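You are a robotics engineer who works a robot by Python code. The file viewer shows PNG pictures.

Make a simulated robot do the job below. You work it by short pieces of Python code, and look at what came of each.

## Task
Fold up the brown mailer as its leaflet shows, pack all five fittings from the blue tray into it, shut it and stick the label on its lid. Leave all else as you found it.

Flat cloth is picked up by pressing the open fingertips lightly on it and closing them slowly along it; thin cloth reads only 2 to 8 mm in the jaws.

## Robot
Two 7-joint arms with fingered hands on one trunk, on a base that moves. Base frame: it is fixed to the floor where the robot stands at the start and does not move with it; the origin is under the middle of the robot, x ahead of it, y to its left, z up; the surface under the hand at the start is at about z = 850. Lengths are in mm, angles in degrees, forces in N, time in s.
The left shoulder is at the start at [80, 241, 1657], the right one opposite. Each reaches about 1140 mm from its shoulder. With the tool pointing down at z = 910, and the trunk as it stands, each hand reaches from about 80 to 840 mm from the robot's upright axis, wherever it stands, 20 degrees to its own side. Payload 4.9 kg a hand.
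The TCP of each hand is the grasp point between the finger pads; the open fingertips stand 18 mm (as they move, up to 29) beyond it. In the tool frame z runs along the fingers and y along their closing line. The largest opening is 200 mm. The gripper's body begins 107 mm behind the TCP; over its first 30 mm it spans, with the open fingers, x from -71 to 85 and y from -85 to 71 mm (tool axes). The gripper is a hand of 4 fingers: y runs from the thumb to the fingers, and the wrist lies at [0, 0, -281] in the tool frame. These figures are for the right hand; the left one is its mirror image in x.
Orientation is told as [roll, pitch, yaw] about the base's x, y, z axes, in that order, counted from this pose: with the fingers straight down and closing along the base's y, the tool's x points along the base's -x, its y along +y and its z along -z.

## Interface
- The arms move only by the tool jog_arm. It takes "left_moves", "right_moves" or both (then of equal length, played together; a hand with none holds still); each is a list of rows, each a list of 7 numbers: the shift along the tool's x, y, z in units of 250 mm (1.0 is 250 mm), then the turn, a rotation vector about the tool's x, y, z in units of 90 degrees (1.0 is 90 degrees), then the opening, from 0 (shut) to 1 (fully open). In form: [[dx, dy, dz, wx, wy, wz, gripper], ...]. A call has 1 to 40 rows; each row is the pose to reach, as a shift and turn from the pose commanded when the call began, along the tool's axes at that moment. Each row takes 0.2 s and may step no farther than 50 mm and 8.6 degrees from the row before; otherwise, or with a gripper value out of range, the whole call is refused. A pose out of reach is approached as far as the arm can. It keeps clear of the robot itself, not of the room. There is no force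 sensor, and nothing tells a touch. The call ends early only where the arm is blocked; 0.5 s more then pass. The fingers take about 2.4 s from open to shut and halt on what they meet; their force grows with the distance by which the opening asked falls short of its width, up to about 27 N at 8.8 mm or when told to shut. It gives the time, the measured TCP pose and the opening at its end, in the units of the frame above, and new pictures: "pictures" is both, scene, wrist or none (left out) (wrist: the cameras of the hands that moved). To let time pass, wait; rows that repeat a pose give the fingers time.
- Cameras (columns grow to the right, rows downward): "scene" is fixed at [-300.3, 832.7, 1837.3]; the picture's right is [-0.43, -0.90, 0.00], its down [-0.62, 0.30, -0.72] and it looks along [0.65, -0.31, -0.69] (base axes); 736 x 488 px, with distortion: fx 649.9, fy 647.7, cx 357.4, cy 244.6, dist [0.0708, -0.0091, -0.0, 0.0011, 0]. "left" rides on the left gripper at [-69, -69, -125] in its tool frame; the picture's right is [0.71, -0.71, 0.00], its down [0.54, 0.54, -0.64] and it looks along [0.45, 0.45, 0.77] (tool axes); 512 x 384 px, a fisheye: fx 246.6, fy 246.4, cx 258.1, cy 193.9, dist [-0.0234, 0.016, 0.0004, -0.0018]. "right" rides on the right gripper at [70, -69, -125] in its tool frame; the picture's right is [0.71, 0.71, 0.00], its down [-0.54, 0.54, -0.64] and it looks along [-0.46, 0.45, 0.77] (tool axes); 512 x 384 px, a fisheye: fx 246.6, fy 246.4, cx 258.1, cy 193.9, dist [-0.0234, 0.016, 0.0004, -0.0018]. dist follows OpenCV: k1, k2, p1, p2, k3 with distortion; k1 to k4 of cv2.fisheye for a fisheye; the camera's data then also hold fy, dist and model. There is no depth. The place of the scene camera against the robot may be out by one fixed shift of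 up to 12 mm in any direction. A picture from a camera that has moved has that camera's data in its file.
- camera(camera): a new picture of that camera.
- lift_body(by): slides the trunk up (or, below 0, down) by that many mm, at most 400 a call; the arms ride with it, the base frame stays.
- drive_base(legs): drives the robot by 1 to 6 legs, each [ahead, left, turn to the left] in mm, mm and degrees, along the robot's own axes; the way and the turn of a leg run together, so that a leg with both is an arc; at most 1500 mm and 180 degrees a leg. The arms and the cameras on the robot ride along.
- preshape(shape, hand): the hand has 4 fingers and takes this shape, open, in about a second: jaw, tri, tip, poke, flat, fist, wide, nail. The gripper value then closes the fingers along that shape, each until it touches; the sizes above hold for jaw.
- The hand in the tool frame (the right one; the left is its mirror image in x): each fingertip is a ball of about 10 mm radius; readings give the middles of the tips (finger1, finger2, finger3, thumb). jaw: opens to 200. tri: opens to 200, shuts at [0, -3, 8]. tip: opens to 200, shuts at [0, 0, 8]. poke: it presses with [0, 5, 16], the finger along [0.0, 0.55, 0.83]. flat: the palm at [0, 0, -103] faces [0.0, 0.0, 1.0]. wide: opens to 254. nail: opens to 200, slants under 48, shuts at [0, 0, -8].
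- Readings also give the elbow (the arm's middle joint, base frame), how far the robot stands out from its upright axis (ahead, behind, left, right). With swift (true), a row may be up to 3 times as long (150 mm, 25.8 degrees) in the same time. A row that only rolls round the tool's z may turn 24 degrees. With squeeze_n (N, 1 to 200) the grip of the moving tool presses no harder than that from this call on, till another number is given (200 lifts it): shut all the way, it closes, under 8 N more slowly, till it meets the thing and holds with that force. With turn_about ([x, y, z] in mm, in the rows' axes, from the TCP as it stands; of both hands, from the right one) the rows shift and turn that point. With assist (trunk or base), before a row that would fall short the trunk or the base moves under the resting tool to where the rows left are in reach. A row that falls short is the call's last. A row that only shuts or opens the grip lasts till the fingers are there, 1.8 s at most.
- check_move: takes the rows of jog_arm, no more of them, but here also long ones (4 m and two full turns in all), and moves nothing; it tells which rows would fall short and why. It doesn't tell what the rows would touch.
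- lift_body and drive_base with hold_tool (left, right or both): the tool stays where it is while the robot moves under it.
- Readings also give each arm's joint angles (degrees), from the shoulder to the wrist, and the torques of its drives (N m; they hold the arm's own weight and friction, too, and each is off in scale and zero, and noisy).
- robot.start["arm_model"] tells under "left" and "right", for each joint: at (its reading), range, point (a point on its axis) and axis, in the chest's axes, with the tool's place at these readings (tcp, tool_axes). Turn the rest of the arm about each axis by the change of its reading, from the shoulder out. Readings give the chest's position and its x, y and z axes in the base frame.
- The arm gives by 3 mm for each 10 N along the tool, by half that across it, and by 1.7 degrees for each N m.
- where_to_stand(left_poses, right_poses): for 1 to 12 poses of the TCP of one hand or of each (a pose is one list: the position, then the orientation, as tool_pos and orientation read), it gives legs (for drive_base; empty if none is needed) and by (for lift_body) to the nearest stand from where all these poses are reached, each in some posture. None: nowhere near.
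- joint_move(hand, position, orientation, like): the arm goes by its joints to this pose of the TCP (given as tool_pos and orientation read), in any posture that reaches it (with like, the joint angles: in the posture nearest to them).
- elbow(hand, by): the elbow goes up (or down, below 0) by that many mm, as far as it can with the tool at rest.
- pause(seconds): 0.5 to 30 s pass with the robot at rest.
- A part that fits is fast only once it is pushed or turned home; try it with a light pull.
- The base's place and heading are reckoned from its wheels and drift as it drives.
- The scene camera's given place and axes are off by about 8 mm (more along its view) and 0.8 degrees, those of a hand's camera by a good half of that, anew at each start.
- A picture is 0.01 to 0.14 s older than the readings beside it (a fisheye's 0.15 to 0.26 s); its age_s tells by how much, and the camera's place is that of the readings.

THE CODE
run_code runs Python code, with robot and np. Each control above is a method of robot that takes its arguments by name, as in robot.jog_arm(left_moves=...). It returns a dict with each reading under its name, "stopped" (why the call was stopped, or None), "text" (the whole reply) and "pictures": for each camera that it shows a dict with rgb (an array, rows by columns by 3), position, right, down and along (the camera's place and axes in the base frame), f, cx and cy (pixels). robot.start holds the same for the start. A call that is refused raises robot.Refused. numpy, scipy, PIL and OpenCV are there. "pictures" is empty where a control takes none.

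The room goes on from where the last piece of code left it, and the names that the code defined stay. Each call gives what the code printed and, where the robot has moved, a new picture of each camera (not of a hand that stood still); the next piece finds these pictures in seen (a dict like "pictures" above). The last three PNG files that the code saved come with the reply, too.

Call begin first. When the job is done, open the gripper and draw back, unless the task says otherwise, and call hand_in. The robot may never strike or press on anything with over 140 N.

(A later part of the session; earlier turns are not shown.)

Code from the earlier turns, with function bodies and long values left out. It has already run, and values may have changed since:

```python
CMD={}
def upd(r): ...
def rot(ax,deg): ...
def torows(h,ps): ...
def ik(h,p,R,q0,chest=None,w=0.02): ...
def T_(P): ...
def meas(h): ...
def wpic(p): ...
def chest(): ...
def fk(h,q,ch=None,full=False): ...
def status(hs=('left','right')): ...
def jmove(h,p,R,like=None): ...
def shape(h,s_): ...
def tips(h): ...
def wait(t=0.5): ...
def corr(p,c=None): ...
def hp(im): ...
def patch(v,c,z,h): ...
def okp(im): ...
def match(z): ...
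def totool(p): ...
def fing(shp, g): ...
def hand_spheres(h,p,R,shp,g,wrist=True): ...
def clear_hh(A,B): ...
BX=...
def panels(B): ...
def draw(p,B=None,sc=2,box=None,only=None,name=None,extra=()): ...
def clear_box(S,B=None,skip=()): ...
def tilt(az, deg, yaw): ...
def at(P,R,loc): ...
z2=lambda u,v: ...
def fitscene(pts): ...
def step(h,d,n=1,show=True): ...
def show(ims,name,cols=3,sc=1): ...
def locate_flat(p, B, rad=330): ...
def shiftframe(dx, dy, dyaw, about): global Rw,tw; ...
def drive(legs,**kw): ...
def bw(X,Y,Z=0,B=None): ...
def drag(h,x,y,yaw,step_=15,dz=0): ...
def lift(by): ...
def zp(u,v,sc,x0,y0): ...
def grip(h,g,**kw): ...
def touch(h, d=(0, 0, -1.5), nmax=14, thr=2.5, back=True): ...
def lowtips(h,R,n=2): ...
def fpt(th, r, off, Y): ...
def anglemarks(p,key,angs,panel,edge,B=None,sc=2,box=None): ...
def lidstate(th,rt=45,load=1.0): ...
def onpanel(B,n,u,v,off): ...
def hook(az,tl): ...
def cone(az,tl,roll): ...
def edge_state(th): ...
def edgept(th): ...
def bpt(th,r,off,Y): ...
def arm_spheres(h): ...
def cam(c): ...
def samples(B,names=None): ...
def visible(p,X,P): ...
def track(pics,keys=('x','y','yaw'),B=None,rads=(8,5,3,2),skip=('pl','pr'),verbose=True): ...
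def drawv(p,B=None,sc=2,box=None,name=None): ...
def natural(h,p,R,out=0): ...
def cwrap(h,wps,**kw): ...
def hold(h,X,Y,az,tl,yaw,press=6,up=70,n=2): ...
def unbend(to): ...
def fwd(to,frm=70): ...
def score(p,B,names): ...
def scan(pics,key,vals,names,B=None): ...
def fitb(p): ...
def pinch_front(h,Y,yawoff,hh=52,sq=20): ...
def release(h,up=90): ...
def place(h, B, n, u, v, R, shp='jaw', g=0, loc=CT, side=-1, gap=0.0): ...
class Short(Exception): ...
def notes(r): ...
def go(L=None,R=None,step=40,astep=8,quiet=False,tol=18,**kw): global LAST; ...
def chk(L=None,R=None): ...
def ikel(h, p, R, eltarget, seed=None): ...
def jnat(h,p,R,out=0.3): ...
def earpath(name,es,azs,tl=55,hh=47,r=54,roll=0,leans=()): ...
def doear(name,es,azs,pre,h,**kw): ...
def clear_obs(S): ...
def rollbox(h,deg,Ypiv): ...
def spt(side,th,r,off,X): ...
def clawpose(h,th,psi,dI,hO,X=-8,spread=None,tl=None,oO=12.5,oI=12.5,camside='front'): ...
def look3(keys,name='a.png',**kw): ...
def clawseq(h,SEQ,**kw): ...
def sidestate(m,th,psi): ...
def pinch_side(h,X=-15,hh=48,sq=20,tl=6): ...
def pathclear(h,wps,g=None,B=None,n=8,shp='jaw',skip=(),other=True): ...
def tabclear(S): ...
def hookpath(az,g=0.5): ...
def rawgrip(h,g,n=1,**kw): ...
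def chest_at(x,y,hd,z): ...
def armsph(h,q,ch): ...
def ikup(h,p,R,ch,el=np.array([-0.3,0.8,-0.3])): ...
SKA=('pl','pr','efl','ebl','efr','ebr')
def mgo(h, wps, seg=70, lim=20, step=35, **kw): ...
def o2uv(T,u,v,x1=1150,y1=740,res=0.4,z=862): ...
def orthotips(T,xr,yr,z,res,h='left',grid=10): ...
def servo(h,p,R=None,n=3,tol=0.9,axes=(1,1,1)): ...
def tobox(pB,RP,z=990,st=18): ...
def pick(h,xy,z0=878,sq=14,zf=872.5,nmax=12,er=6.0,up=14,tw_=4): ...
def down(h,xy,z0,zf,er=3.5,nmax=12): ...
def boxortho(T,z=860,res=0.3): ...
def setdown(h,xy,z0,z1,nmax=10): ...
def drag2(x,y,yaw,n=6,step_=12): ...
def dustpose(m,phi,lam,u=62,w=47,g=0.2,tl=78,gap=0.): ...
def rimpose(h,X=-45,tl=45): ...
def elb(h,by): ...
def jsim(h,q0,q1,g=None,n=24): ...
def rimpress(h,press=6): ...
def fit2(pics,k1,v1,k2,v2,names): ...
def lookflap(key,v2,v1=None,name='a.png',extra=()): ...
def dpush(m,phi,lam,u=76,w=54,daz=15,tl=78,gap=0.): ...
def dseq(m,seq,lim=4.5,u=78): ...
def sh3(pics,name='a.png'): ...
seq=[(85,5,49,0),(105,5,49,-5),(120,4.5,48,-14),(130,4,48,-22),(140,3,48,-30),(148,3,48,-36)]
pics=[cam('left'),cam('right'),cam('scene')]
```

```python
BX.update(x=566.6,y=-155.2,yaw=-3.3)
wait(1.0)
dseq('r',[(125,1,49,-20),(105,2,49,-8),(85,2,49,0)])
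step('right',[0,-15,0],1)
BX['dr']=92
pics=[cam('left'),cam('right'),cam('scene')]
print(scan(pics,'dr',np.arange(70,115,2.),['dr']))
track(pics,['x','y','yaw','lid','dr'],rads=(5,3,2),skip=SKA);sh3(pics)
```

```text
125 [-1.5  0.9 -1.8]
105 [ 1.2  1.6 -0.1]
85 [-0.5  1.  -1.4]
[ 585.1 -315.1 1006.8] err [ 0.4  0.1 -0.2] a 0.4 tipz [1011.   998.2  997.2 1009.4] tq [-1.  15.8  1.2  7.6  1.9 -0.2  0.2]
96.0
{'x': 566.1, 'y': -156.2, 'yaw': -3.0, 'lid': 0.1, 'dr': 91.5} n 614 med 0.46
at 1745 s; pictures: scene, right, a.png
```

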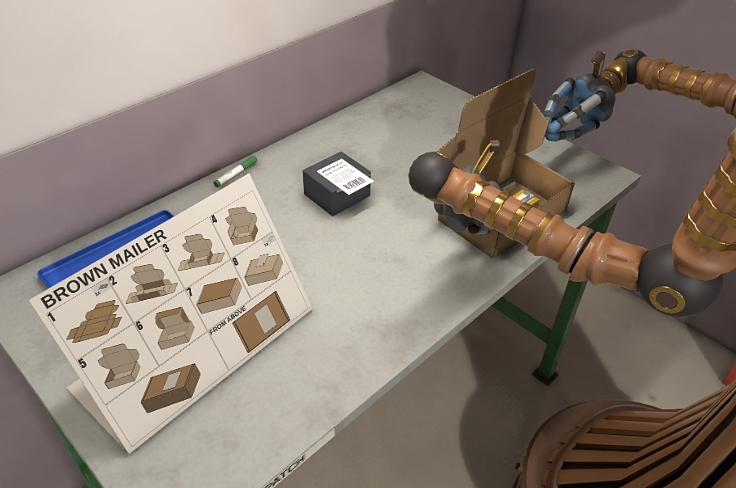

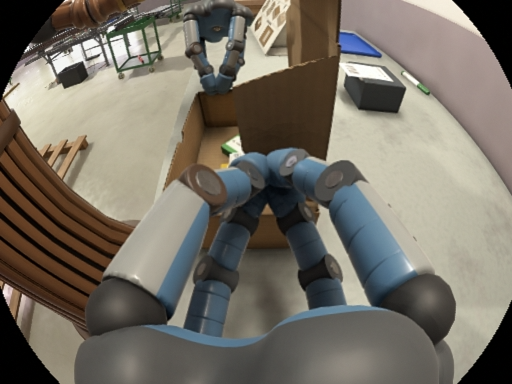

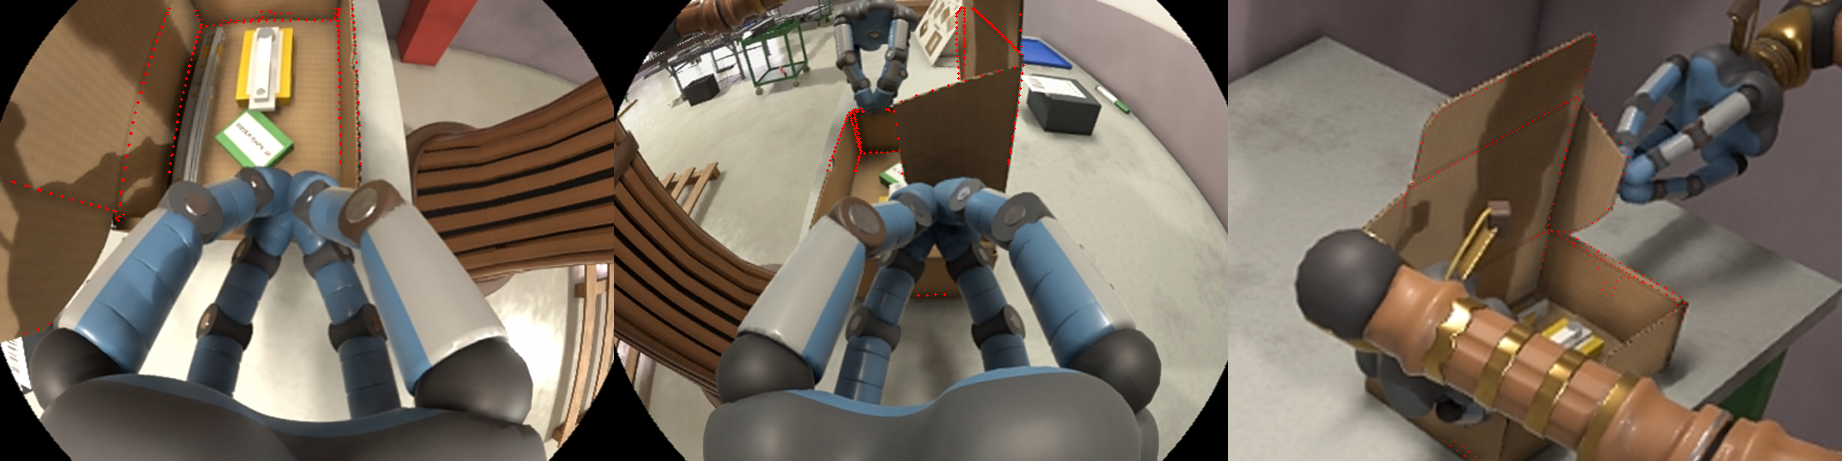

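```python
BX.update(x=566.6,y=-155.2,yaw=-3.3)
dseq('r',[(90,1,49,0),(105,1,49,-8),(125,0,49,-20),(143,-1.5,49,-32)])
wait(0.6)
dseq('r',[(125,0,49,-20),(105,0,49,-8),(85,0,49,0)])
step('right',[0,-25,0],1)
BX['dr']=96
pics=[cam('left'),cam('right'),cam('scene')]
print(scan(pics,'dr',np.arange(70,115,2.),['dr']))
track(pics,['x','y','yaw','lid','dr'],rads=(5,3,2),skip=SKA);sh3(pics)
```

```text
90 [-0.6  1.1 -1.2]
105 [ 0.1  2.1 -0.4]
125 [-0.2  1.6 -0.2]
143 [-1.6  0.9 -1.7]
125 [ 0.2  2.2 -0.5]
105 [ 0.4  0.4 -1.8]
85 [ 0.1  0.2 -0.6]
[ 587.7 -325.3 1008.5] err [ 1.3 -0.2 -1.8] a 0.4 tipz [1011.1  998.3  997.3 1009.5] tq [-0.9 16.7  1.8  7.5  1.9 -0.4  0.2]
100.0
{'x': 566.2, 'y': -155.9, 'yaw': -2.9, 'lid': -1.1, 'dr': 97.5} n 607 med 0.48
at 1755 s; pictures: scene, right, a.png
```

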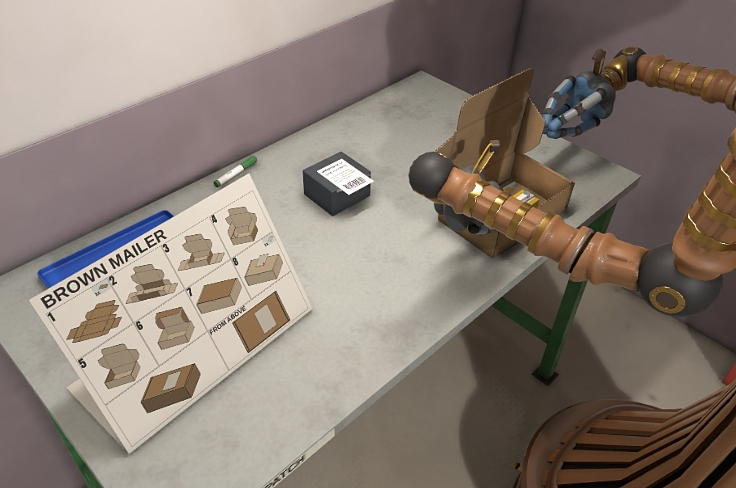

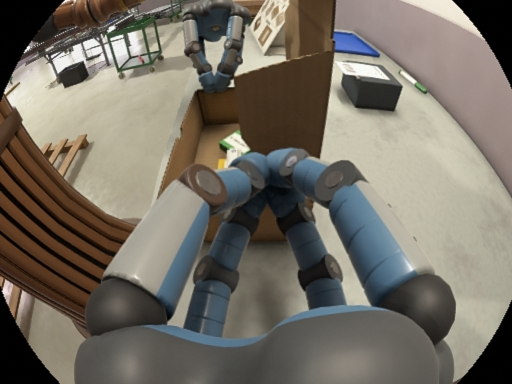

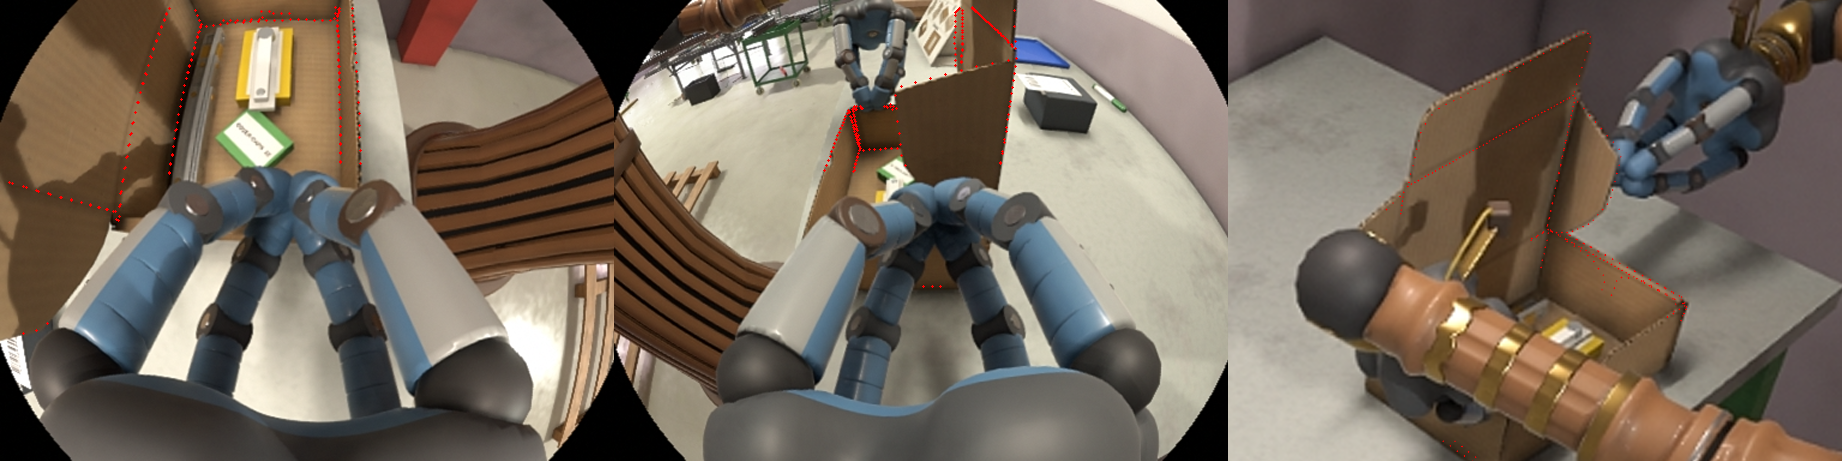

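```python
BX.update(x=566.4,y=-155.4,yaw=-3.2)
p,R=rimpose('right');p0,R_,_=CMD['right']
wps=[(p0+[-60,-10,10],R_,0),(p+[0,-10,40],R,0),(p+[0,0,8],R,0)]
pathclear('right',wps);chk(R=wps)
seqL=[(0,0,52,35),(12,3,51,32),(25,7,51,25),(35,9,51,20),(45,12,50,20),(55,12,50,15),(65,12,50,10),(80,10,50,5),(95,8,49,0),(105,6,49,-5),(120,4,49,-14),(130,2.5,49,-22),(140,0,49,-30)]
for phi,lam,w,daz in seqL:
    p,R,g,B=dpush('l',phi,lam,u=78,w=w,daz=daz);S=hand_spheres('left',p,R,'jaw',0)
    Rp,t=panels(B)['dl'][1];tp=np.array([[10,0,8],[0,10,8],[-10,0,8],[0,-10,8]])@R.T+p
    print(phi,p.round(),clear_box(S,B),clear_obs(S),((tp-t)@Rp).round().tolist())
```

```text
[ 528. -335. 1019.] {} other 266 zmin 963 obs 415
[ 514. -288.  995.] {'dr': 23.2} other 222 zmin 974 obs 416
[ 514. -278.  963.] {'dr': 16.1, 'pr': 9.7, 'sr': 12.4, 'ir': 12.6, 'efr': 14.6} other 209 zmin 942 obs 404
every row is in reach
0 [ 676.   16. 1010.] {'dl': -1.0} {'leaflet': 102, 'disp': 50, 'stand': 98, 'wall': 252} [[71.0, 58.0, -13.0], [71.0, 50.0, -25.0], [85.0, 48.0, -24.0], [85.0, 56.0, -12.0]]
12 [ 659.   18. 1010.] {'dl': -1.0} {'leaflet': 82, 'disp': 60, 'stand': 78, 'wall': 278} [[72.0, 58.0, -12.0], [71.0, 48.0, -23.0], [85.0, 46.0, -22.0], [86.0, 55.0, -12.0]]
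25 [ 640.   19. 1008.] {'dl': -1.0} {'leaflet': 54, 'disp': 75, 'stand': 55, 'wall': 323} [[72.0, 58.0, -12.0], [70.0, 48.0, -21.0], [84.0, 45.0, -20.0], [86.0, 56.0, -12.0]]
35 [ 627.   18. 1005.] {'dl': -1.0} {'leaflet': 47, 'disp': 89, 'stand': 53, 'wall': 356} [[72.0, 59.0, -12.0], [70.0, 47.0, -20.0], [84.0, 44.0, -19.0], [86.0, 56.0, -11.0]]
45 [ 615.   13. 1002.] {'dl': -1.0} {'leaflet': 53, 'disp': 96, 'stand': 63, 'wall': 369} [[73.0, 58.0, -12.0], [70.0, 46.0, -18.0], [83.0, 42.0, -17.0], [87.0, 55.0, -11.0]]
55 [ 606.    9. 1000.] {'dl': -1.0} {'leaflet': 60, 'disp': 110, 'stand': 77, 'wall': 400} [[73.0, 59.0, -12.0], [70.0, 46.0, -17.0], [83.0, 42.0, -16.0], [87.0, 55.0, -12.0]]
65 [599.   3. 998.] {'dl': -1.0} {'leaflet': 75, 'disp': 125, 'stand': 98, 'wall': 430} [[73.0, 59.0, -13.0], [70.0, 45.0, -16.0], [83.0, 42.0, -15.0], [87.0, 55.0, -12.0]]
80 [593.  -9. 999.] {'dl': -1.0} {'leaflet': 99, 'disp': 140, 'stand': 125, 'wall': 460} [[73.0, 58.0, -14.0], [70.0, 45.0, -15.0], [84.0, 42.0, -13.0], [86.0, 55.0, -12.0]]
95 [ 591.  -21. 1001.] {'dl': -1.0} {'leaflet': 123, 'disp': 153, 'stand': 152, 'wall': 487} [[73.0, 57.0, -16.0], [70.0, 43.0, -15.0], [84.0, 41.0, -11.0], [86.0, 55.0, -13.0]]
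105 [ 591.  -30. 1003.] {'dl': -1.0} {'leaflet': 144, 'disp': 165, 'stand': 175, 'wall': 511} [[72.0, 56.0, -17.0], [70.0, 43.0, -15.0], [84.0, 41.0, -12.0], [86.0, 55.0, -14.0]]
120 [ 593.  -42. 1005.] {'dl': -1.0, 'lid': 22.8} {'leaflet': 185, 'disp': 178, 'stand': 219, 'wall': 542} [[72.0, 56.0, -19.0], [71.0, 42.0, -15.0], [84.0, 42.0, -12.0], [86.0, 55.0, -15.0]]
130 [ 596.  -51. 1006.] {'dl': -1.0, 'lid': 22.4} {'leaflet': 220, 'disp': 184, 'stand': 258, 'wall': 559} [[72.0, 55.0, -19.0], [71.0, 42.0, -15.0], [85.0, 42.0, -12.0], [86.0, 55.0, -16.0]]
140 [ 602.  -60. 1009.] {'dl': -1.0, 'lid': 22.4} {'leaflet': 256, 'disp': 188, 'stand': 295, 'wall': 575} [[71.0, 55.0, -19.0], [71.0, 42.0, -15.0], [85.0, 42.0, -12.0], [85.0, 56.0, -16.0]]
at 1755 s; pictures: scene
```

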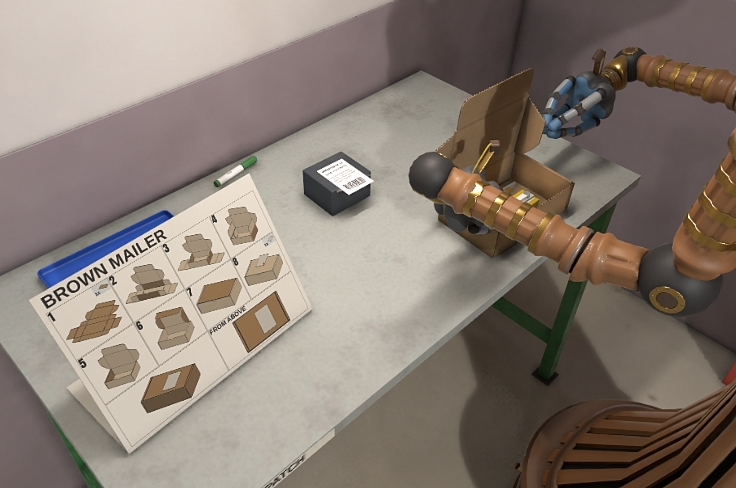

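```python
go(R=wps,step=20)
rimpress('right',press=5)
step('left',[0,0,20],1);step('left',[0,15,25],1)
pics=[cam('left'),cam('right'),cam('scene')]
track(pics,['x','y','yaw','lid','dr','dl'],rads=(5,3,2),skip=SKA);sh3(pics)
for tl in (78,68):
  for phi,lam in[(0,-1),(10,3),(20,7),(30,10),(40,12)]:
    p,R,g,B=dustpose('l',phi,lam,tl=tl);S=hand_spheres('left',p,R,'jaw',g);print(tl,phi,p.round(),clear_box(S,B),clear_obs(S))
```

```text
right pos [ 515.1 -275.1  961.9] ori [ -35.6   29.8 -147.9] w 0.3 err [ 0.6  3.  -1. ] aerr 0.4 J [  79  -10  -59  102   36 -108   37] elb [ 115. -327. 1152.]
right touch after 5 err [-0.5  1.7  2.8] tipz [952.3 943.1 942.5 950.5]
right pos [ 512.5 -279.   952.3] ori [ -35.8   30.2 -148.1] w 0.3 err [-1.9  1.3  5.9] aerr 0.5 J [  79  -10  -58  100   37 -107   35] elb [ 118. -328. 1154.]
[[ 521.6 -267.9  951. ]
 [ 520.4 -277.6  941.2]
 [ 507.3 -276.8  941. ]
 [ 507.1 -267.7  950.2]]
[527.3 -30.4 963.9] err [-0.6 -0.4  0. ] a 0.4 tipz [961.9 953.1 952.  960.9] tq [-1.3  9.8  0.6 17.3  2.1  0.   0.2]
[527.3 -15.4 988.9] err [-0.9 -0.7  1.6] a 0.4 tipz [988.5 979.7 978.6 987.5] tq [-1.1  9.9  1.2 17.2  2.1 -0.1  0.1]
{'x': 566.8, 'y': -153.7, 'yaw': -3.4, 'lid': -1.4, 'dr': 100.0, 'dl': 9.7} n 668 med 0.48
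78 0 [ 646.   10. 1014.] {'dl': -0.5} {'leaflet': 70, 'disp': 102, 'stand': 86, 'wall': 429}
78 10 [ 634.   12. 1014.] {'dl': -0.5} {'leaflet': 77, 'disp': 113, 'stand': 95, 'wall': 441}
78 20 [ 621.   13. 1013.] {'dl': -0.5} {'leaflet': 85, 'disp': 124, 'stand': 106, 'wall': 454}
78 30 [ 610.   12. 1011.] {'dl': -0.5} {'leaflet': 92, 'disp': 134, 'stand': 116, 'wall': 465}
78 40 [ 600.   10. 1008.] {'dl': -0.5} {'leaflet': 100, 'disp': 142, 'stand': 126, 'wall': 475}
68 0 [ 646.    6. 1015.] {'dl': -0.5, 'lid': 22.6} {'leaflet': 100, 'disp': 107, 'stand': 103, 'wall': 431}
68 10 [ 633.    8. 1015.] {'dl': -0.5, 'lid': 22.8} {'leaflet': 107, 'disp': 118, 'stand': 111, 'wall': 443}
68 20 [ 621.    9. 1013.] {'dl': -0.5, 'lid': 22.4} {'leaflet': 115, 'disp': 128, 'stand': 120, 'wall': 456}
68 30 [ 610.    9. 1011.] {'dl': -0.5, 'lid': 21.7} {'leaflet': 121, 'disp': 137, 'stand': 128, 'wall': 466}
68 40 [ 602.    8. 1009.] {'dl': -0.5, 'lid': 21.3} {'leaflet': 127, 'disp': 143, 'stand': 135, 'wall': 474}
at 1765 s; pictures: scene, right, left, a.png
```

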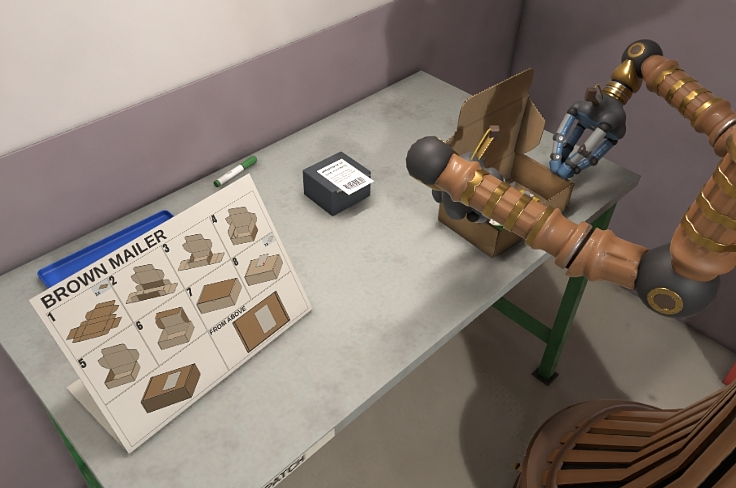

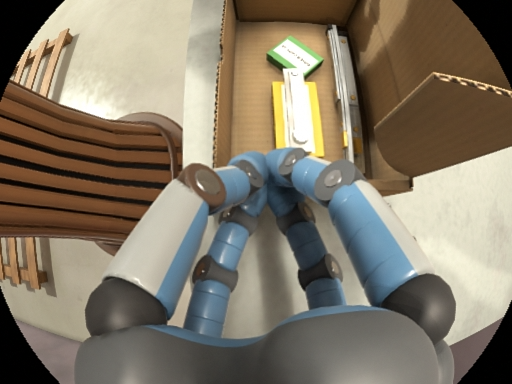

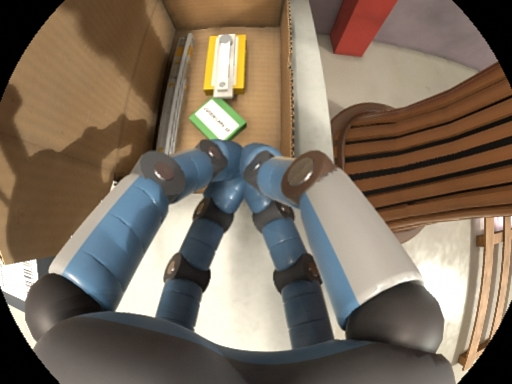

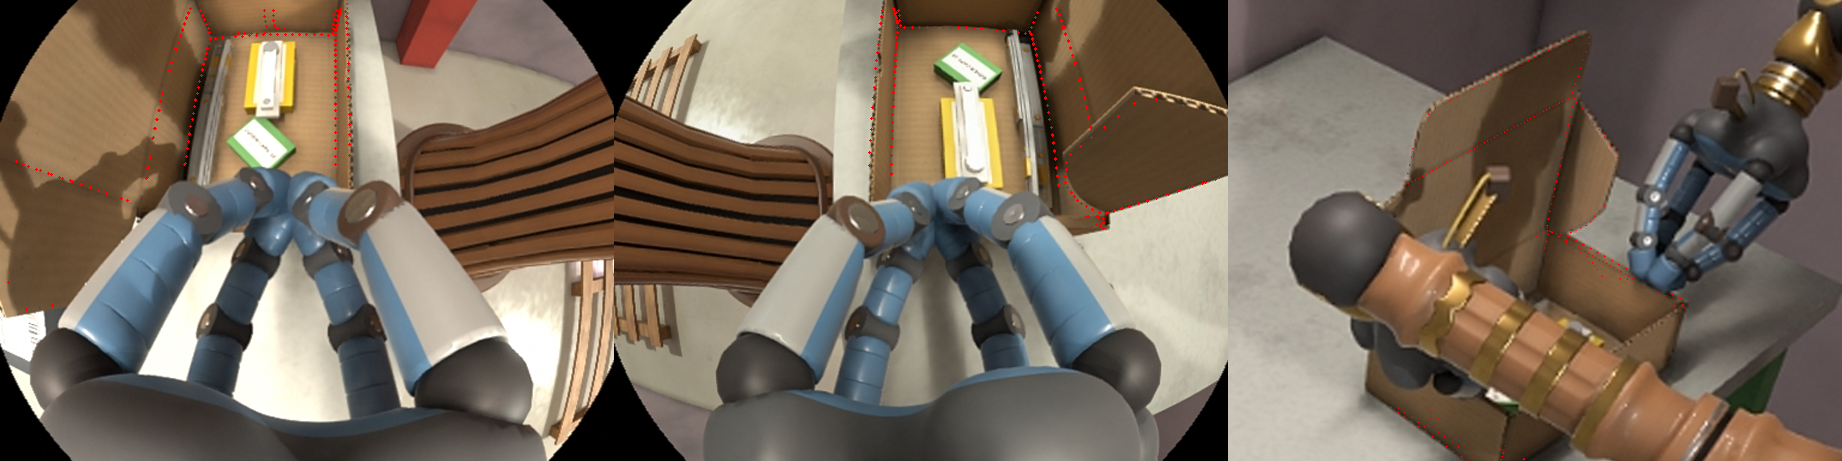

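```python
BX.update(x=566.6,y=-155.0,yaw=-3.3,dl=4)
p,R,g,B=dustpose('l',3,-1.4,tl=72,gap=8)
ey=rot([0,0,1],BX['yaw'])@[0,1,0]
wps=[(np.array([540,50,1015.]),R,0.2),(p+ey*60,R,0.2)]
pathclear('left',wps+[(p,R,0.2)]);chk(L=wps+[(p,R,0.2)]+[dustpose('l',a,b,tl=72)[:3] for a,b in[(20,7),(40,12)]]+[dpush('l',phi,lam,u=78,w=w,daz=daz,tl=72)[:3] for phi,lam,w,daz in seqL[3::2]])
```

```text
[ 540.   50. 1015.] {} other 232 zmin 970 obs 152
[ 656.   67. 1015.] {'dl': 11.8} other 298 zmin 971 obs 49
[ 652.    7. 1015.] {'dl': 8.1} other 271 zmin 971 obs 52
every row is in reach
at 1765 s; pictures: scene
```

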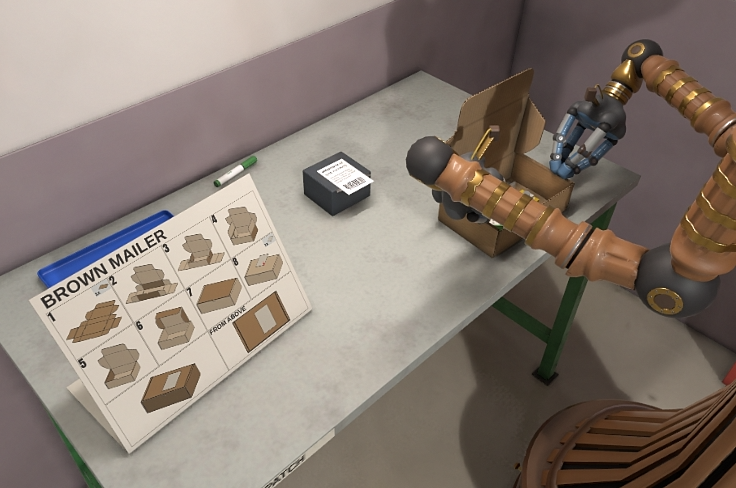

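```python
wps=[(np.array([540,60,1020.]),R,0.2),(p+ey*60+[0,0,5],R,0.2)]
mgo('left',wps,seg=60,lim=15,step=25)
pics=[cam('left'),cam('right'),cam('scene')]
track(pics,['x','y','yaw','lid','dr','dl'],rads=(5,3,2),skip=SKA);sh3(pics)
```

```text
left pos [ 655.4   65.6 1022.1] ori [-65.4 -42.5 -20.6] w 38.9 err [-0.1 -1.8  2.4] aerr 0.3 J [  34   25  -22   58   78 -106   30] elb [ 282.  212. 1211.]
min clearance 45
{'x': 566.6, 'y': -153.8, 'yaw': -3.6, 'lid': -0.6, 'dr': 100.9, 'dl': 1.1} n 829 med 0.51
at 1769 s; pictures: scene, left, a.png
```

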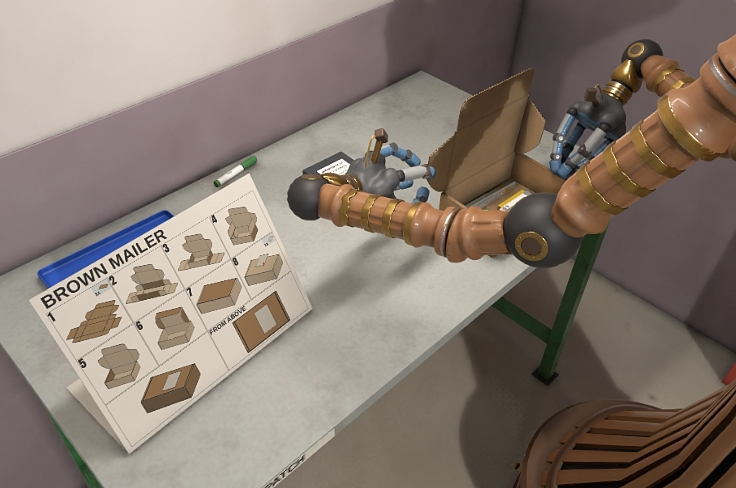

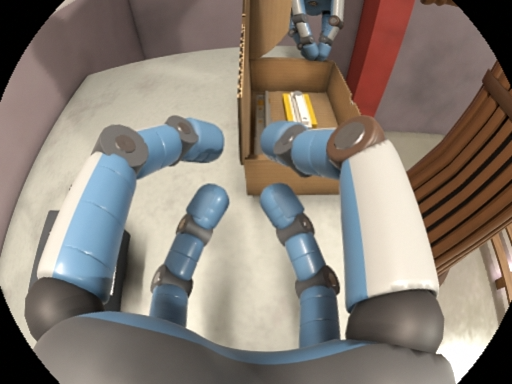

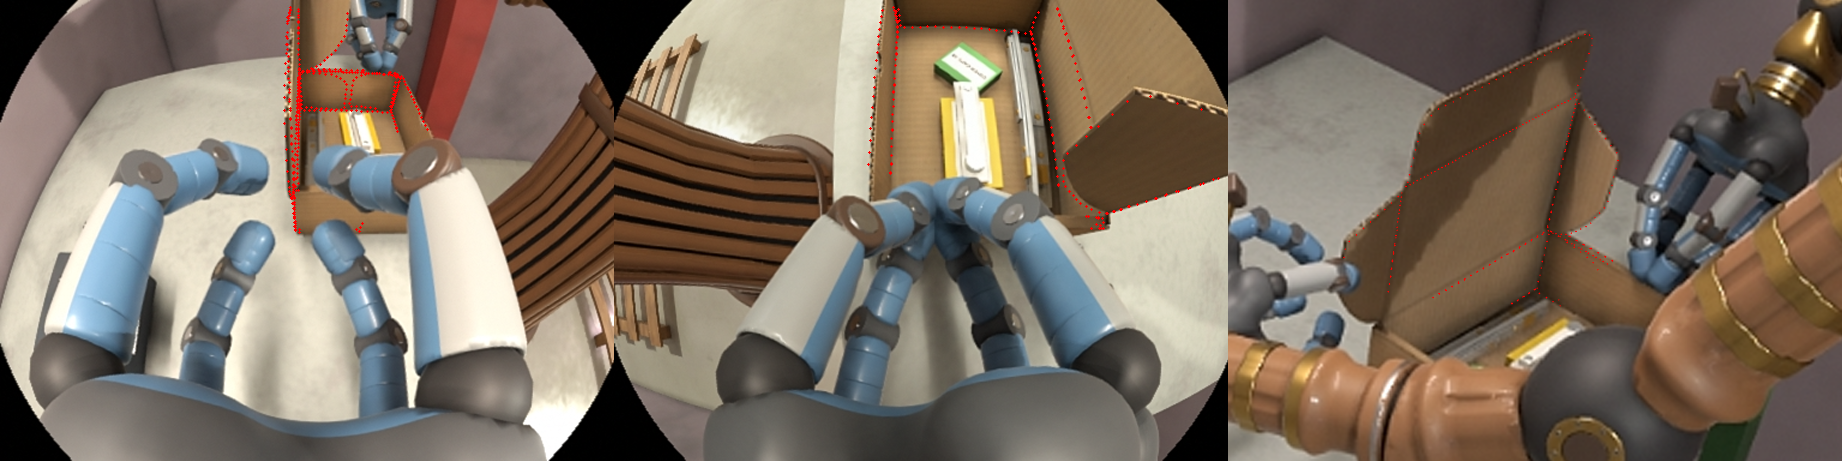

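```python
BX.update(x=566.6,y=-154.6,yaw=-3.4)
p,R,g,B=dustpose('l',1,-0.6,tl=72,gap=8)
go(L=[(p,R,0.2)],step=15)
for phi,lam in[(5,1),(12,4),(20,7),(30,10),(40,12)]:
    p,R,g,B=dustpose('l',phi,lam,tl=72);go(L=[(p,R,g)],step=6,quiet=True);e=meas('left')[0]-p;print(phi,e.round(1))
    if np.linalg.norm(e)>4.8: break
BX.update(dl=phi,lid=lam)
pics=[cam('left'),cam('right'),cam('scene')]
track(pics,['x','y','yaw','lid','dr','dl'],rads=(5,3,2),skip=SKA);sh3(pics)
```

```text
left pos [ 649.6    4.8 1016. ] ori [-65.4 -42.4 -20.7] w 38.9 err [-2.9 -2.2  1.1] aerr 0.2 J [  31   22  -22   63   78 -102   33] elb [ 266.  184. 1197.]
5 [ 1.2 -2.2  1.5]
12 [-0.2 -0.2  1.6]
20 [ 0.9 -1.2  0.7]
30 [ 0.1 -0.8  2.7]
40 [ 0.2 -0.6  2.1]
{'x': 564.1, 'y': -151.1, 'yaw': -2.8, 'lid': 10.4, 'dr': 96.4, 'dl': 43.3} n 538 med 0.51
at 1775 s; pictures: scene, left, a.png
```

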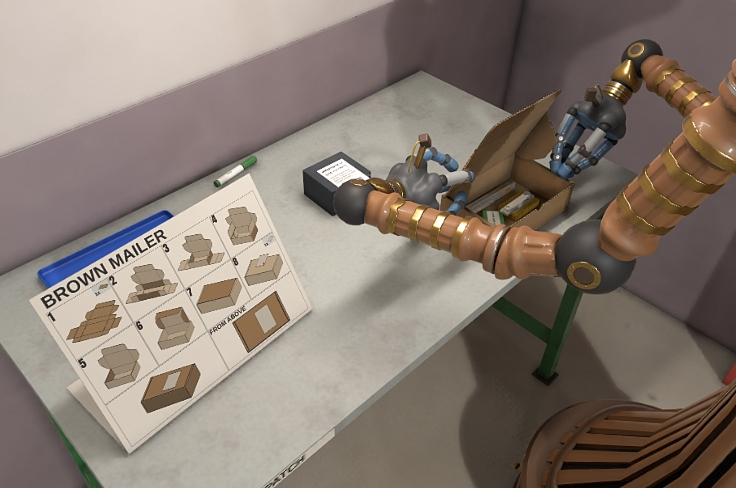

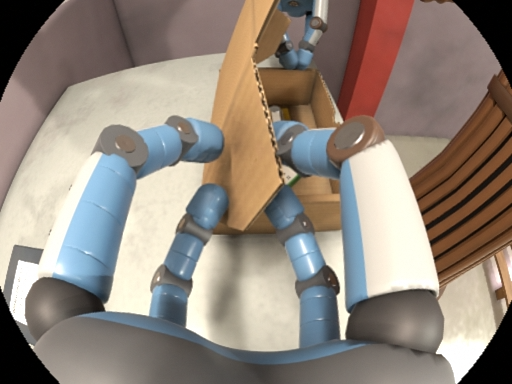

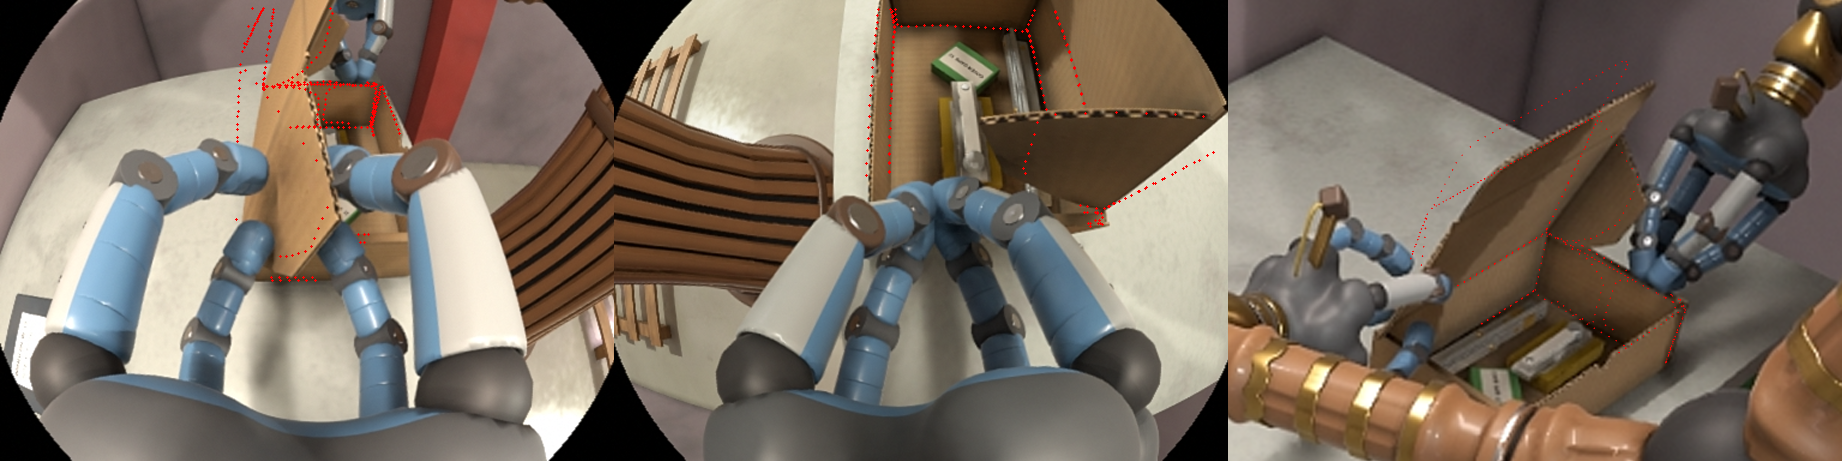

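```python
BX.update(x=566.6,y=-154.6,yaw=-3.4,dr=99)
print(fit2(pics,'lid',np.arange(12,40,2.),'dl',np.arange(0,46,3.),['lid','dl','dr','t']))
track(pics,['lid','dr','dl','t','b'],rads=(5,3,2),skip=SKA);sh3(pics)
for h in('left','right'):
    print(h,clear_box(hand_spheres(h,*meas(h)[:2],'jaw',CMD[h][2])))
Rp,t=panels(BX)['dl'][1];print(((tips('left')-t)@Rp).round())
```

```text
(np.float64(0.3569997123787994), np.float64(22.0), np.float64(33.0))
{'lid': 17.3, 'dr': 101.9, 'dl': 33.6, 't': 1.9, 'b': 94.0} n 679 med 0.5
left {'dl': -5.4, 'lid': 21.2}
right {'pr': -1.0, 'sr': 1.6, 'ir': 3.1, 'efr': 4.0, 'dr': 7.9, 'f': 23.6}
[[102.  22. -23.]
 [ 66.  40. -18.]
 [ 81.  62.  14.]
 [117.  44.  10.]]
at 1775 s; pictures: a.png
```

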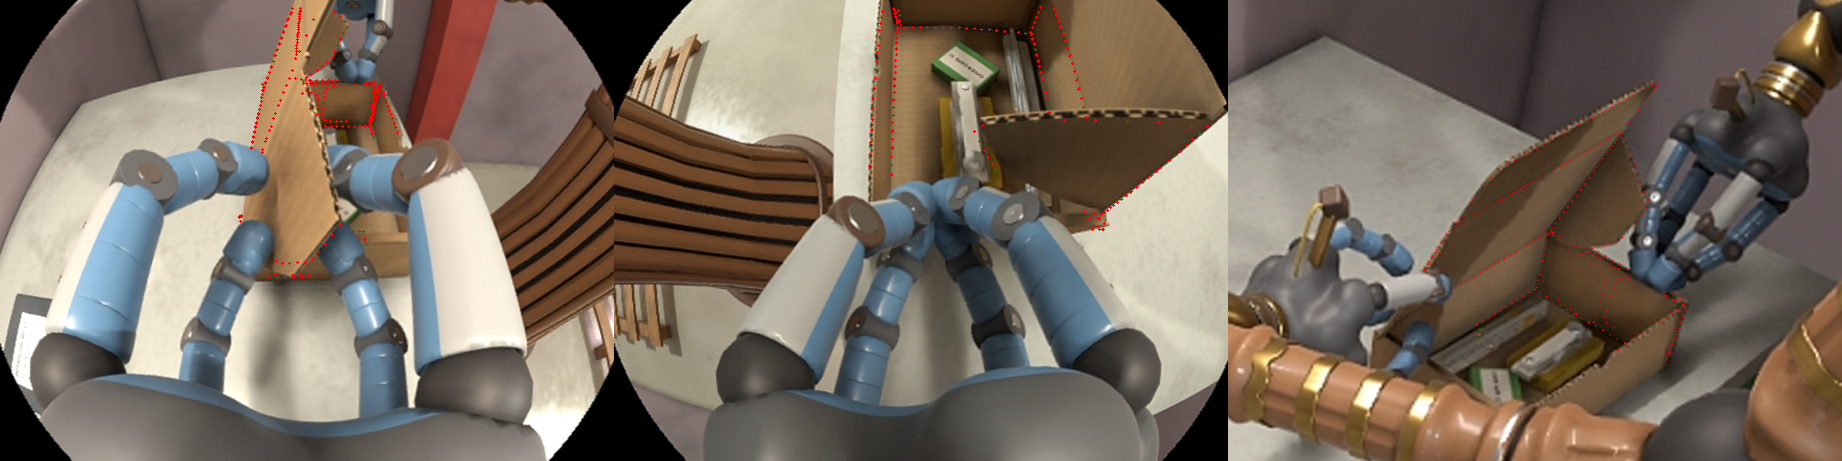

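```python
def dust2(phi,lam,da,u=68,w=54,g=0.2,tl=72,gap=0.):
    B=dict(BX,lid=lam,dl=phi);n='dl'
    R=tilt(90+da+BX['yaw'],tl,-45+da+BX['yaw']);r=10+100*g
    tp=np.array([[-r,0,8],[0,r,8],[r,0,8],[0,-r,8]]);tw_=tp@R.T;Rp,t=panels(B)[n][1]
    back=np.argsort(tw_@Rp[:,2])[:2];lo=back[np.argmin(tw_[back,2])]
    p=at(onpanel(B,n,u,w,-12),R,tp[lo]);off=((tw_[back]+p-t)@Rp)[:,2].max();p=p+Rp[:,2]*(-12-gap-off)
    return p,R,g,B
print(meas('left')[0].round())
sq=[(28,16,10),(30,16,20),(40,16,30),(50,15,40),(60,14,50),(70,13,55),(80,11,62)]
for phi,lam,da in sq:
    p,R,g,B=dust2(phi,lam,da);S=hand_spheres('left',p,R,'jaw',g);Rp,t=panels(B)['dl'][1];tp=np.array([[-30,0,8],[0,30,8],[30,0,8],[0,-30,8]])@R.T+p
    print(phi,p.round(),clear_box(S,B),round(clear_hh(S,arm_spheres('right'))),((tp-t)@Rp).round().tolist())
chk(L=[dust2(*a)[:3] for a in sq])
```

```text
[ 600.    7. 1010.]
28 [ 594.   13. 1011.] {'dl': -0.5} 259 [[105.0, 35.0, -20.0], [68.0, 54.0, -12.0], [82.0, 66.0, 26.0], [119.0, 47.0, 18.0]]
30 [ 593.    9. 1011.] {'dl': -0.5} 252 [[104.0, 34.0, -21.0], [68.0, 54.0, -12.0], [82.0, 60.0, 28.0], [118.0, 40.0, 18.0]]
40 [ 586.    2. 1008.] {'dl': -0.5} 242 [[104.0, 32.0, -20.0], [68.0, 54.0, -12.0], [81.0, 60.0, 28.0], [116.0, 38.0, 20.0]]
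50 [ 580.   -6. 1006.] {'dl': -0.5} 232 [[103.0, 31.0, -18.0], [68.0, 54.0, -12.0], [79.0, 60.0, 29.0], [114.0, 37.0, 23.0]]
60 [ 577.  -15. 1005.] {'dl': -0.5, 'lid': 24.5} 222 [[103.0, 31.0, -16.0], [68.0, 54.0, -12.0], [76.0, 60.0, 29.0], [112.0, 37.0, 25.0]]
70 [ 573.  -24. 1004.] {'dl': -0.5, 'lid': 23.1} 212 [[103.0, 31.0, -12.0], [68.0, 54.0, -12.0], [75.0, 64.0, 29.0], [111.0, 41.0, 28.0]]
80 [ 572.  -31. 1005.] {'dl': -0.5, 'lid': 23.8} 202 [[104.0, 32.0, -12.0], [68.0, 54.0, -14.0], [73.0, 66.0, 26.0], [109.0, 44.0, 28.0]]
every row is in reach
at 1775 s; pictures: scene
```

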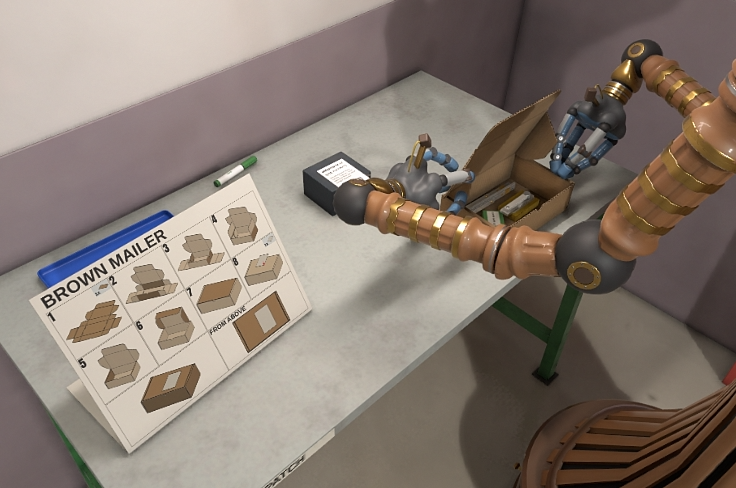

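```python
sq=[(26,17,10,76),(30,17,20,80),(40,16,30,82),(50,15,40,82)]
for phi,lam,da,tl in sq:
    p,R,g,B=dust2(phi,lam,da,tl=tl);S=hand_spheres('left',p,R,'jaw',g);c=clear_box(S,B)
    go(L=[(p,R,g)],step=6,astep=4,quiet=True);e=meas('left')[0]-p;print(phi,e.round(1),c)
    if np.linalg.norm(e)>4.8: break
BX.update(dl=phi,lid=lam)
pics=[cam('left'),cam('right'),cam('scene')]
print(fit2(pics,'lid',np.arange(6,32,2.),'dl',np.arange(20,70,3.),['lid','dl','dr','t']))
track(pics,['x','y','yaw','lid','dr','dl'],rads=(4,3,2),skip=SKA);sh3(pics)
Rp,t=panels(BX)['dl'][1];print(((tips('left')-t)@Rp).round())
```

```text
26 [-0.8 -1.3  1.5] {'dl': -0.5}
30 [-0.7 -0.8  1.7] {'dl': -0.5}
40 [-0.  -0.6  2. ] {'dl': -0.5}
50 [-0.3 -0.6  1.4] {'dl': -0.5}
(np.float64(0.3046701684276206), np.float64(16.0), np.float64(56.0))
{'x': 562.5, 'y': -152.7, 'yaw': -1.5, 'lid': 14.5, 'dr': 101.3, 'dl': 52.6} n 708 med 0.54
[[104.  28. -23.]
 [ 67.  45. -16.]
 [ 77.  54.  22.]
 [114.  38.  17.]]
at 1779 s; pictures: scene, left, a.png
```

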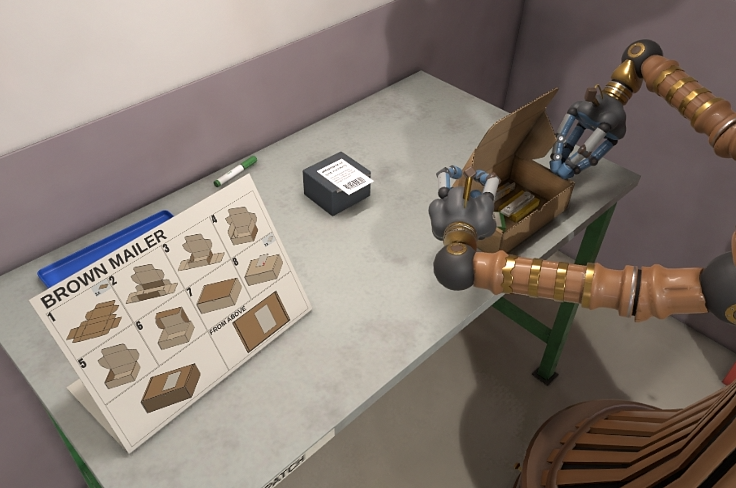

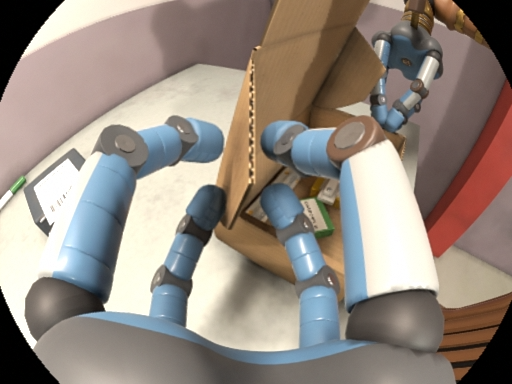

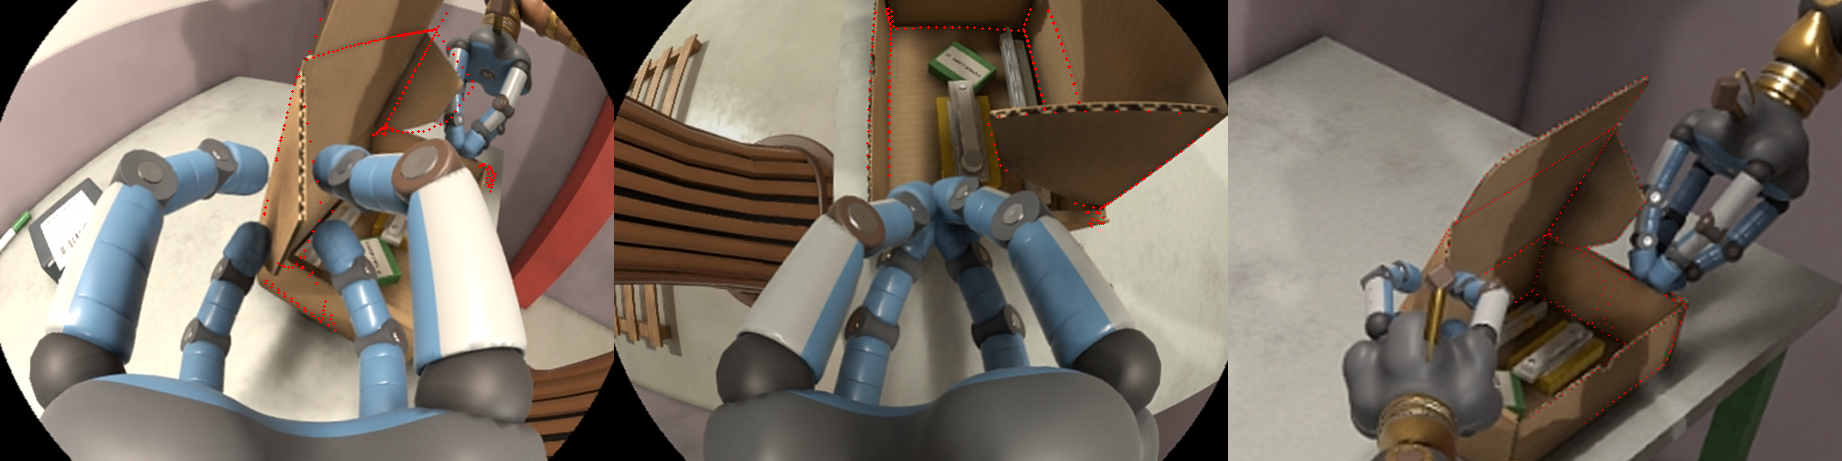

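```python
sq=[(52,16,42,82),(60,16,48,82),(70,15,55,82),(80,13,62,82),(90,11,68,82)]
for phi,lam,da,tl in sq:
    p,R,g,B=dust2(phi,lam,da,tl=tl,w=53);S=hand_spheres('left',p,R,'jaw',g);c=clear_box(S,B)
    go(L=[(p,R,g)],step=6,astep=4,quiet=True);e=meas('left')[0]-p;print(phi,e.round(1),c)
    if np.linalg.norm(e)>4.8: break
BX.update(dl=phi,lid=lam)
pics=[cam('left'),cam('right'),cam('scene')]
print(fit2(pics,'lid',np.arange(4,26,2.),'dl',np.arange(60,110,3.),['lid','dl','dr','t']))
track(pics,['x','y','yaw','lid','dr','dl'],rads=(5,3,2),skip=SKA);sh3(pics)
Rp,t=panels(BX)['dl'][1];print(((tips('left')-t)@Rp).round())
```

```text
52 [0.1 0.2 1.4] {'dl': -0.5}
60 [ 0.8 -1.5  1.1] {'dl': -0.5, 'pl': 19.0, 'sl': 20.5, 'efl': 24.5}
70 [-3.  -1.6  2.1] {'dl': -0.5, 'pl': 15.2, 'il': 17.8, 'sl': 18.2, 'f': 20.6, 'efl': 21.2}
80 [ 0.9 -1.2  2. ] {'dl': -0.5, 'pl': 19.6, 'il': 21.3, 'f': 21.8}
90 [ 1.1 -0.7 -0.1] {'dl': -0.5, 'f': 23.9}
(np.float64(0.3356700941512139), np.float64(12.0), np.float64(102.0))
{'x': 559.8, 'y': -150.7, 'yaw': -1.0, 'lid': 9.2, 'dr': 99.9, 'dl': 102.0} n 781 med 0.5
[[104.  32. -18.]
 [ 65.  48. -20.]
 [ 69.  70.  13.]
 [107.  57.  19.]]
at 1785 s; pictures: scene, left, a.png
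```

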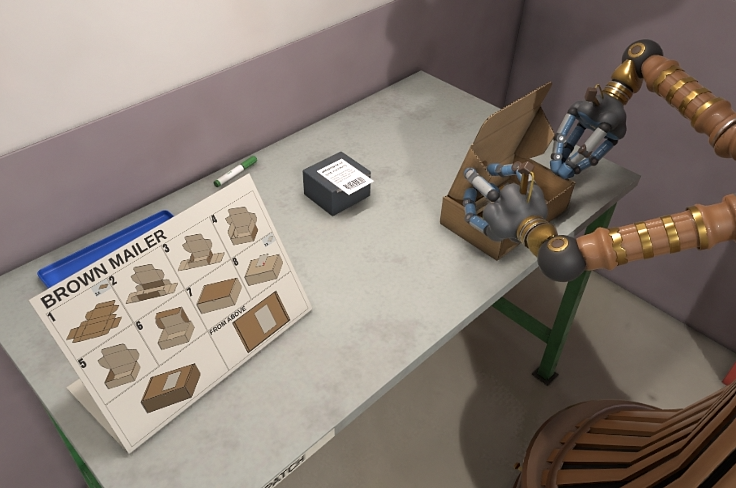

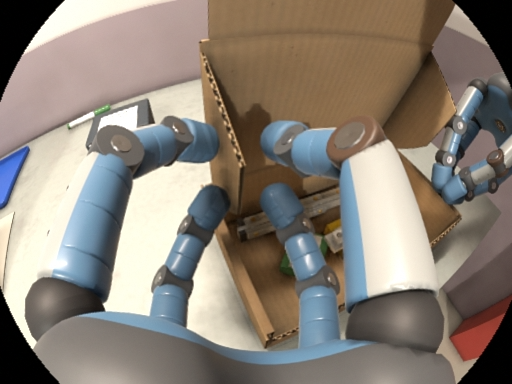

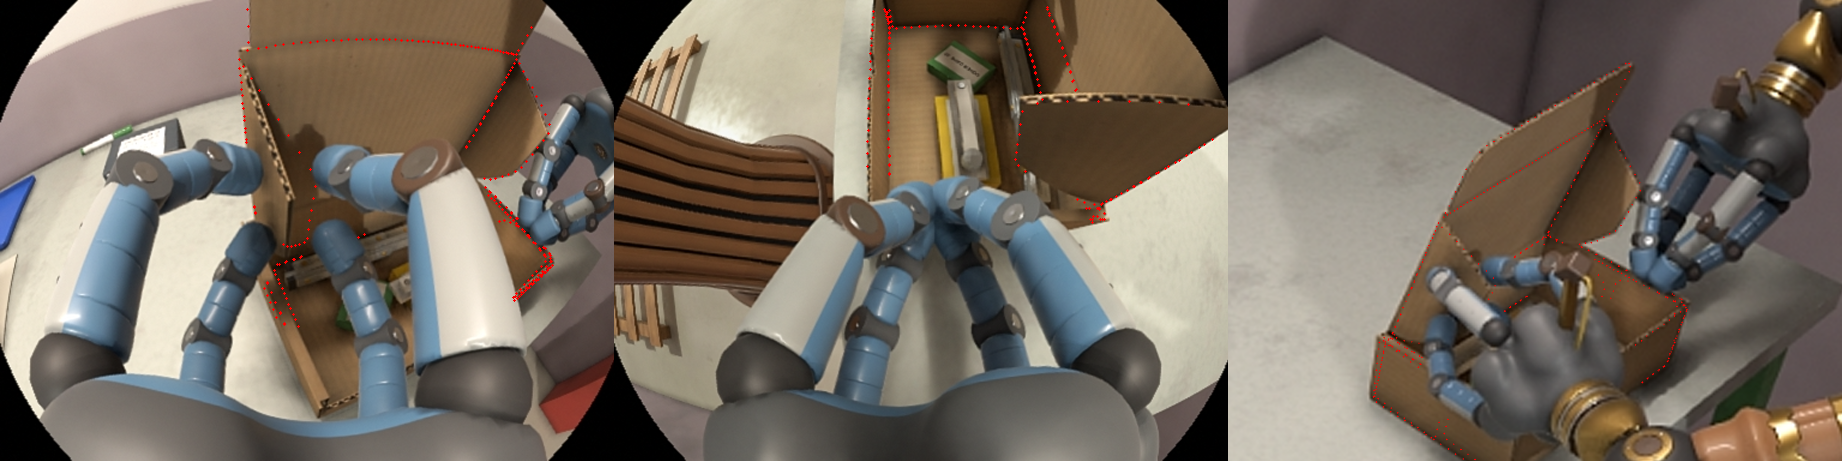

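```python
BX.update(x=560.8,y=-152.5,yaw=-1.0)
for phi,lam,da in[(75,10,58),(60,9,45),(48,8,30)]:
    p,R,g,B=dust2(phi,lam,da,tl=82,w=53);go(L=[(p,R,g)],step=8,astep=5,quiet=True);print(phi,(meas('left')[0]-p).round(1))
go(L=[(p-R[:,2]*55,R,g)],step=15)
grip('left',0)
BX.update(dl=50,lid=6)
pics=[cam('left'),cam('right'),cam('scene')]
print(fit2(pics,'lid',np.arange(-2,16,2.),'dl',np.arange(30,70,3.),['lid','dl','dr','t']))
track(pics,['x','y','yaw','lid','dr','dl','b'],rads=(5,3,2),skip=SKA);sh3(pics)
```

```text
75 [-2.2 -1.9 -0.5]
60 [-1.2 -2.7  0.3]
48 [ 0.8 -1.6  0.3]
left pos [ 546.8   49.3 1020. ] ori [-78.8 -44.3  20.9] w 39.8 err [-0.5 -1.7  0.4] aerr 0.3 J [ 68 -10 -30  92  76 -98  37] elb [  95.   48. 1152.]
left width 0.0
(np.float64(0.36738713958835467), np.float64(4.0), np.float64(33.0))
{'x': 559.7, 'y': -151.2, 'yaw': -0.8, 'lid': 10.2, 'dr': 98.0, 'dl': 34.9, 'b': 89.7} n 906 med 0.49
at 1791 s; pictures: scene, left, a.png
```

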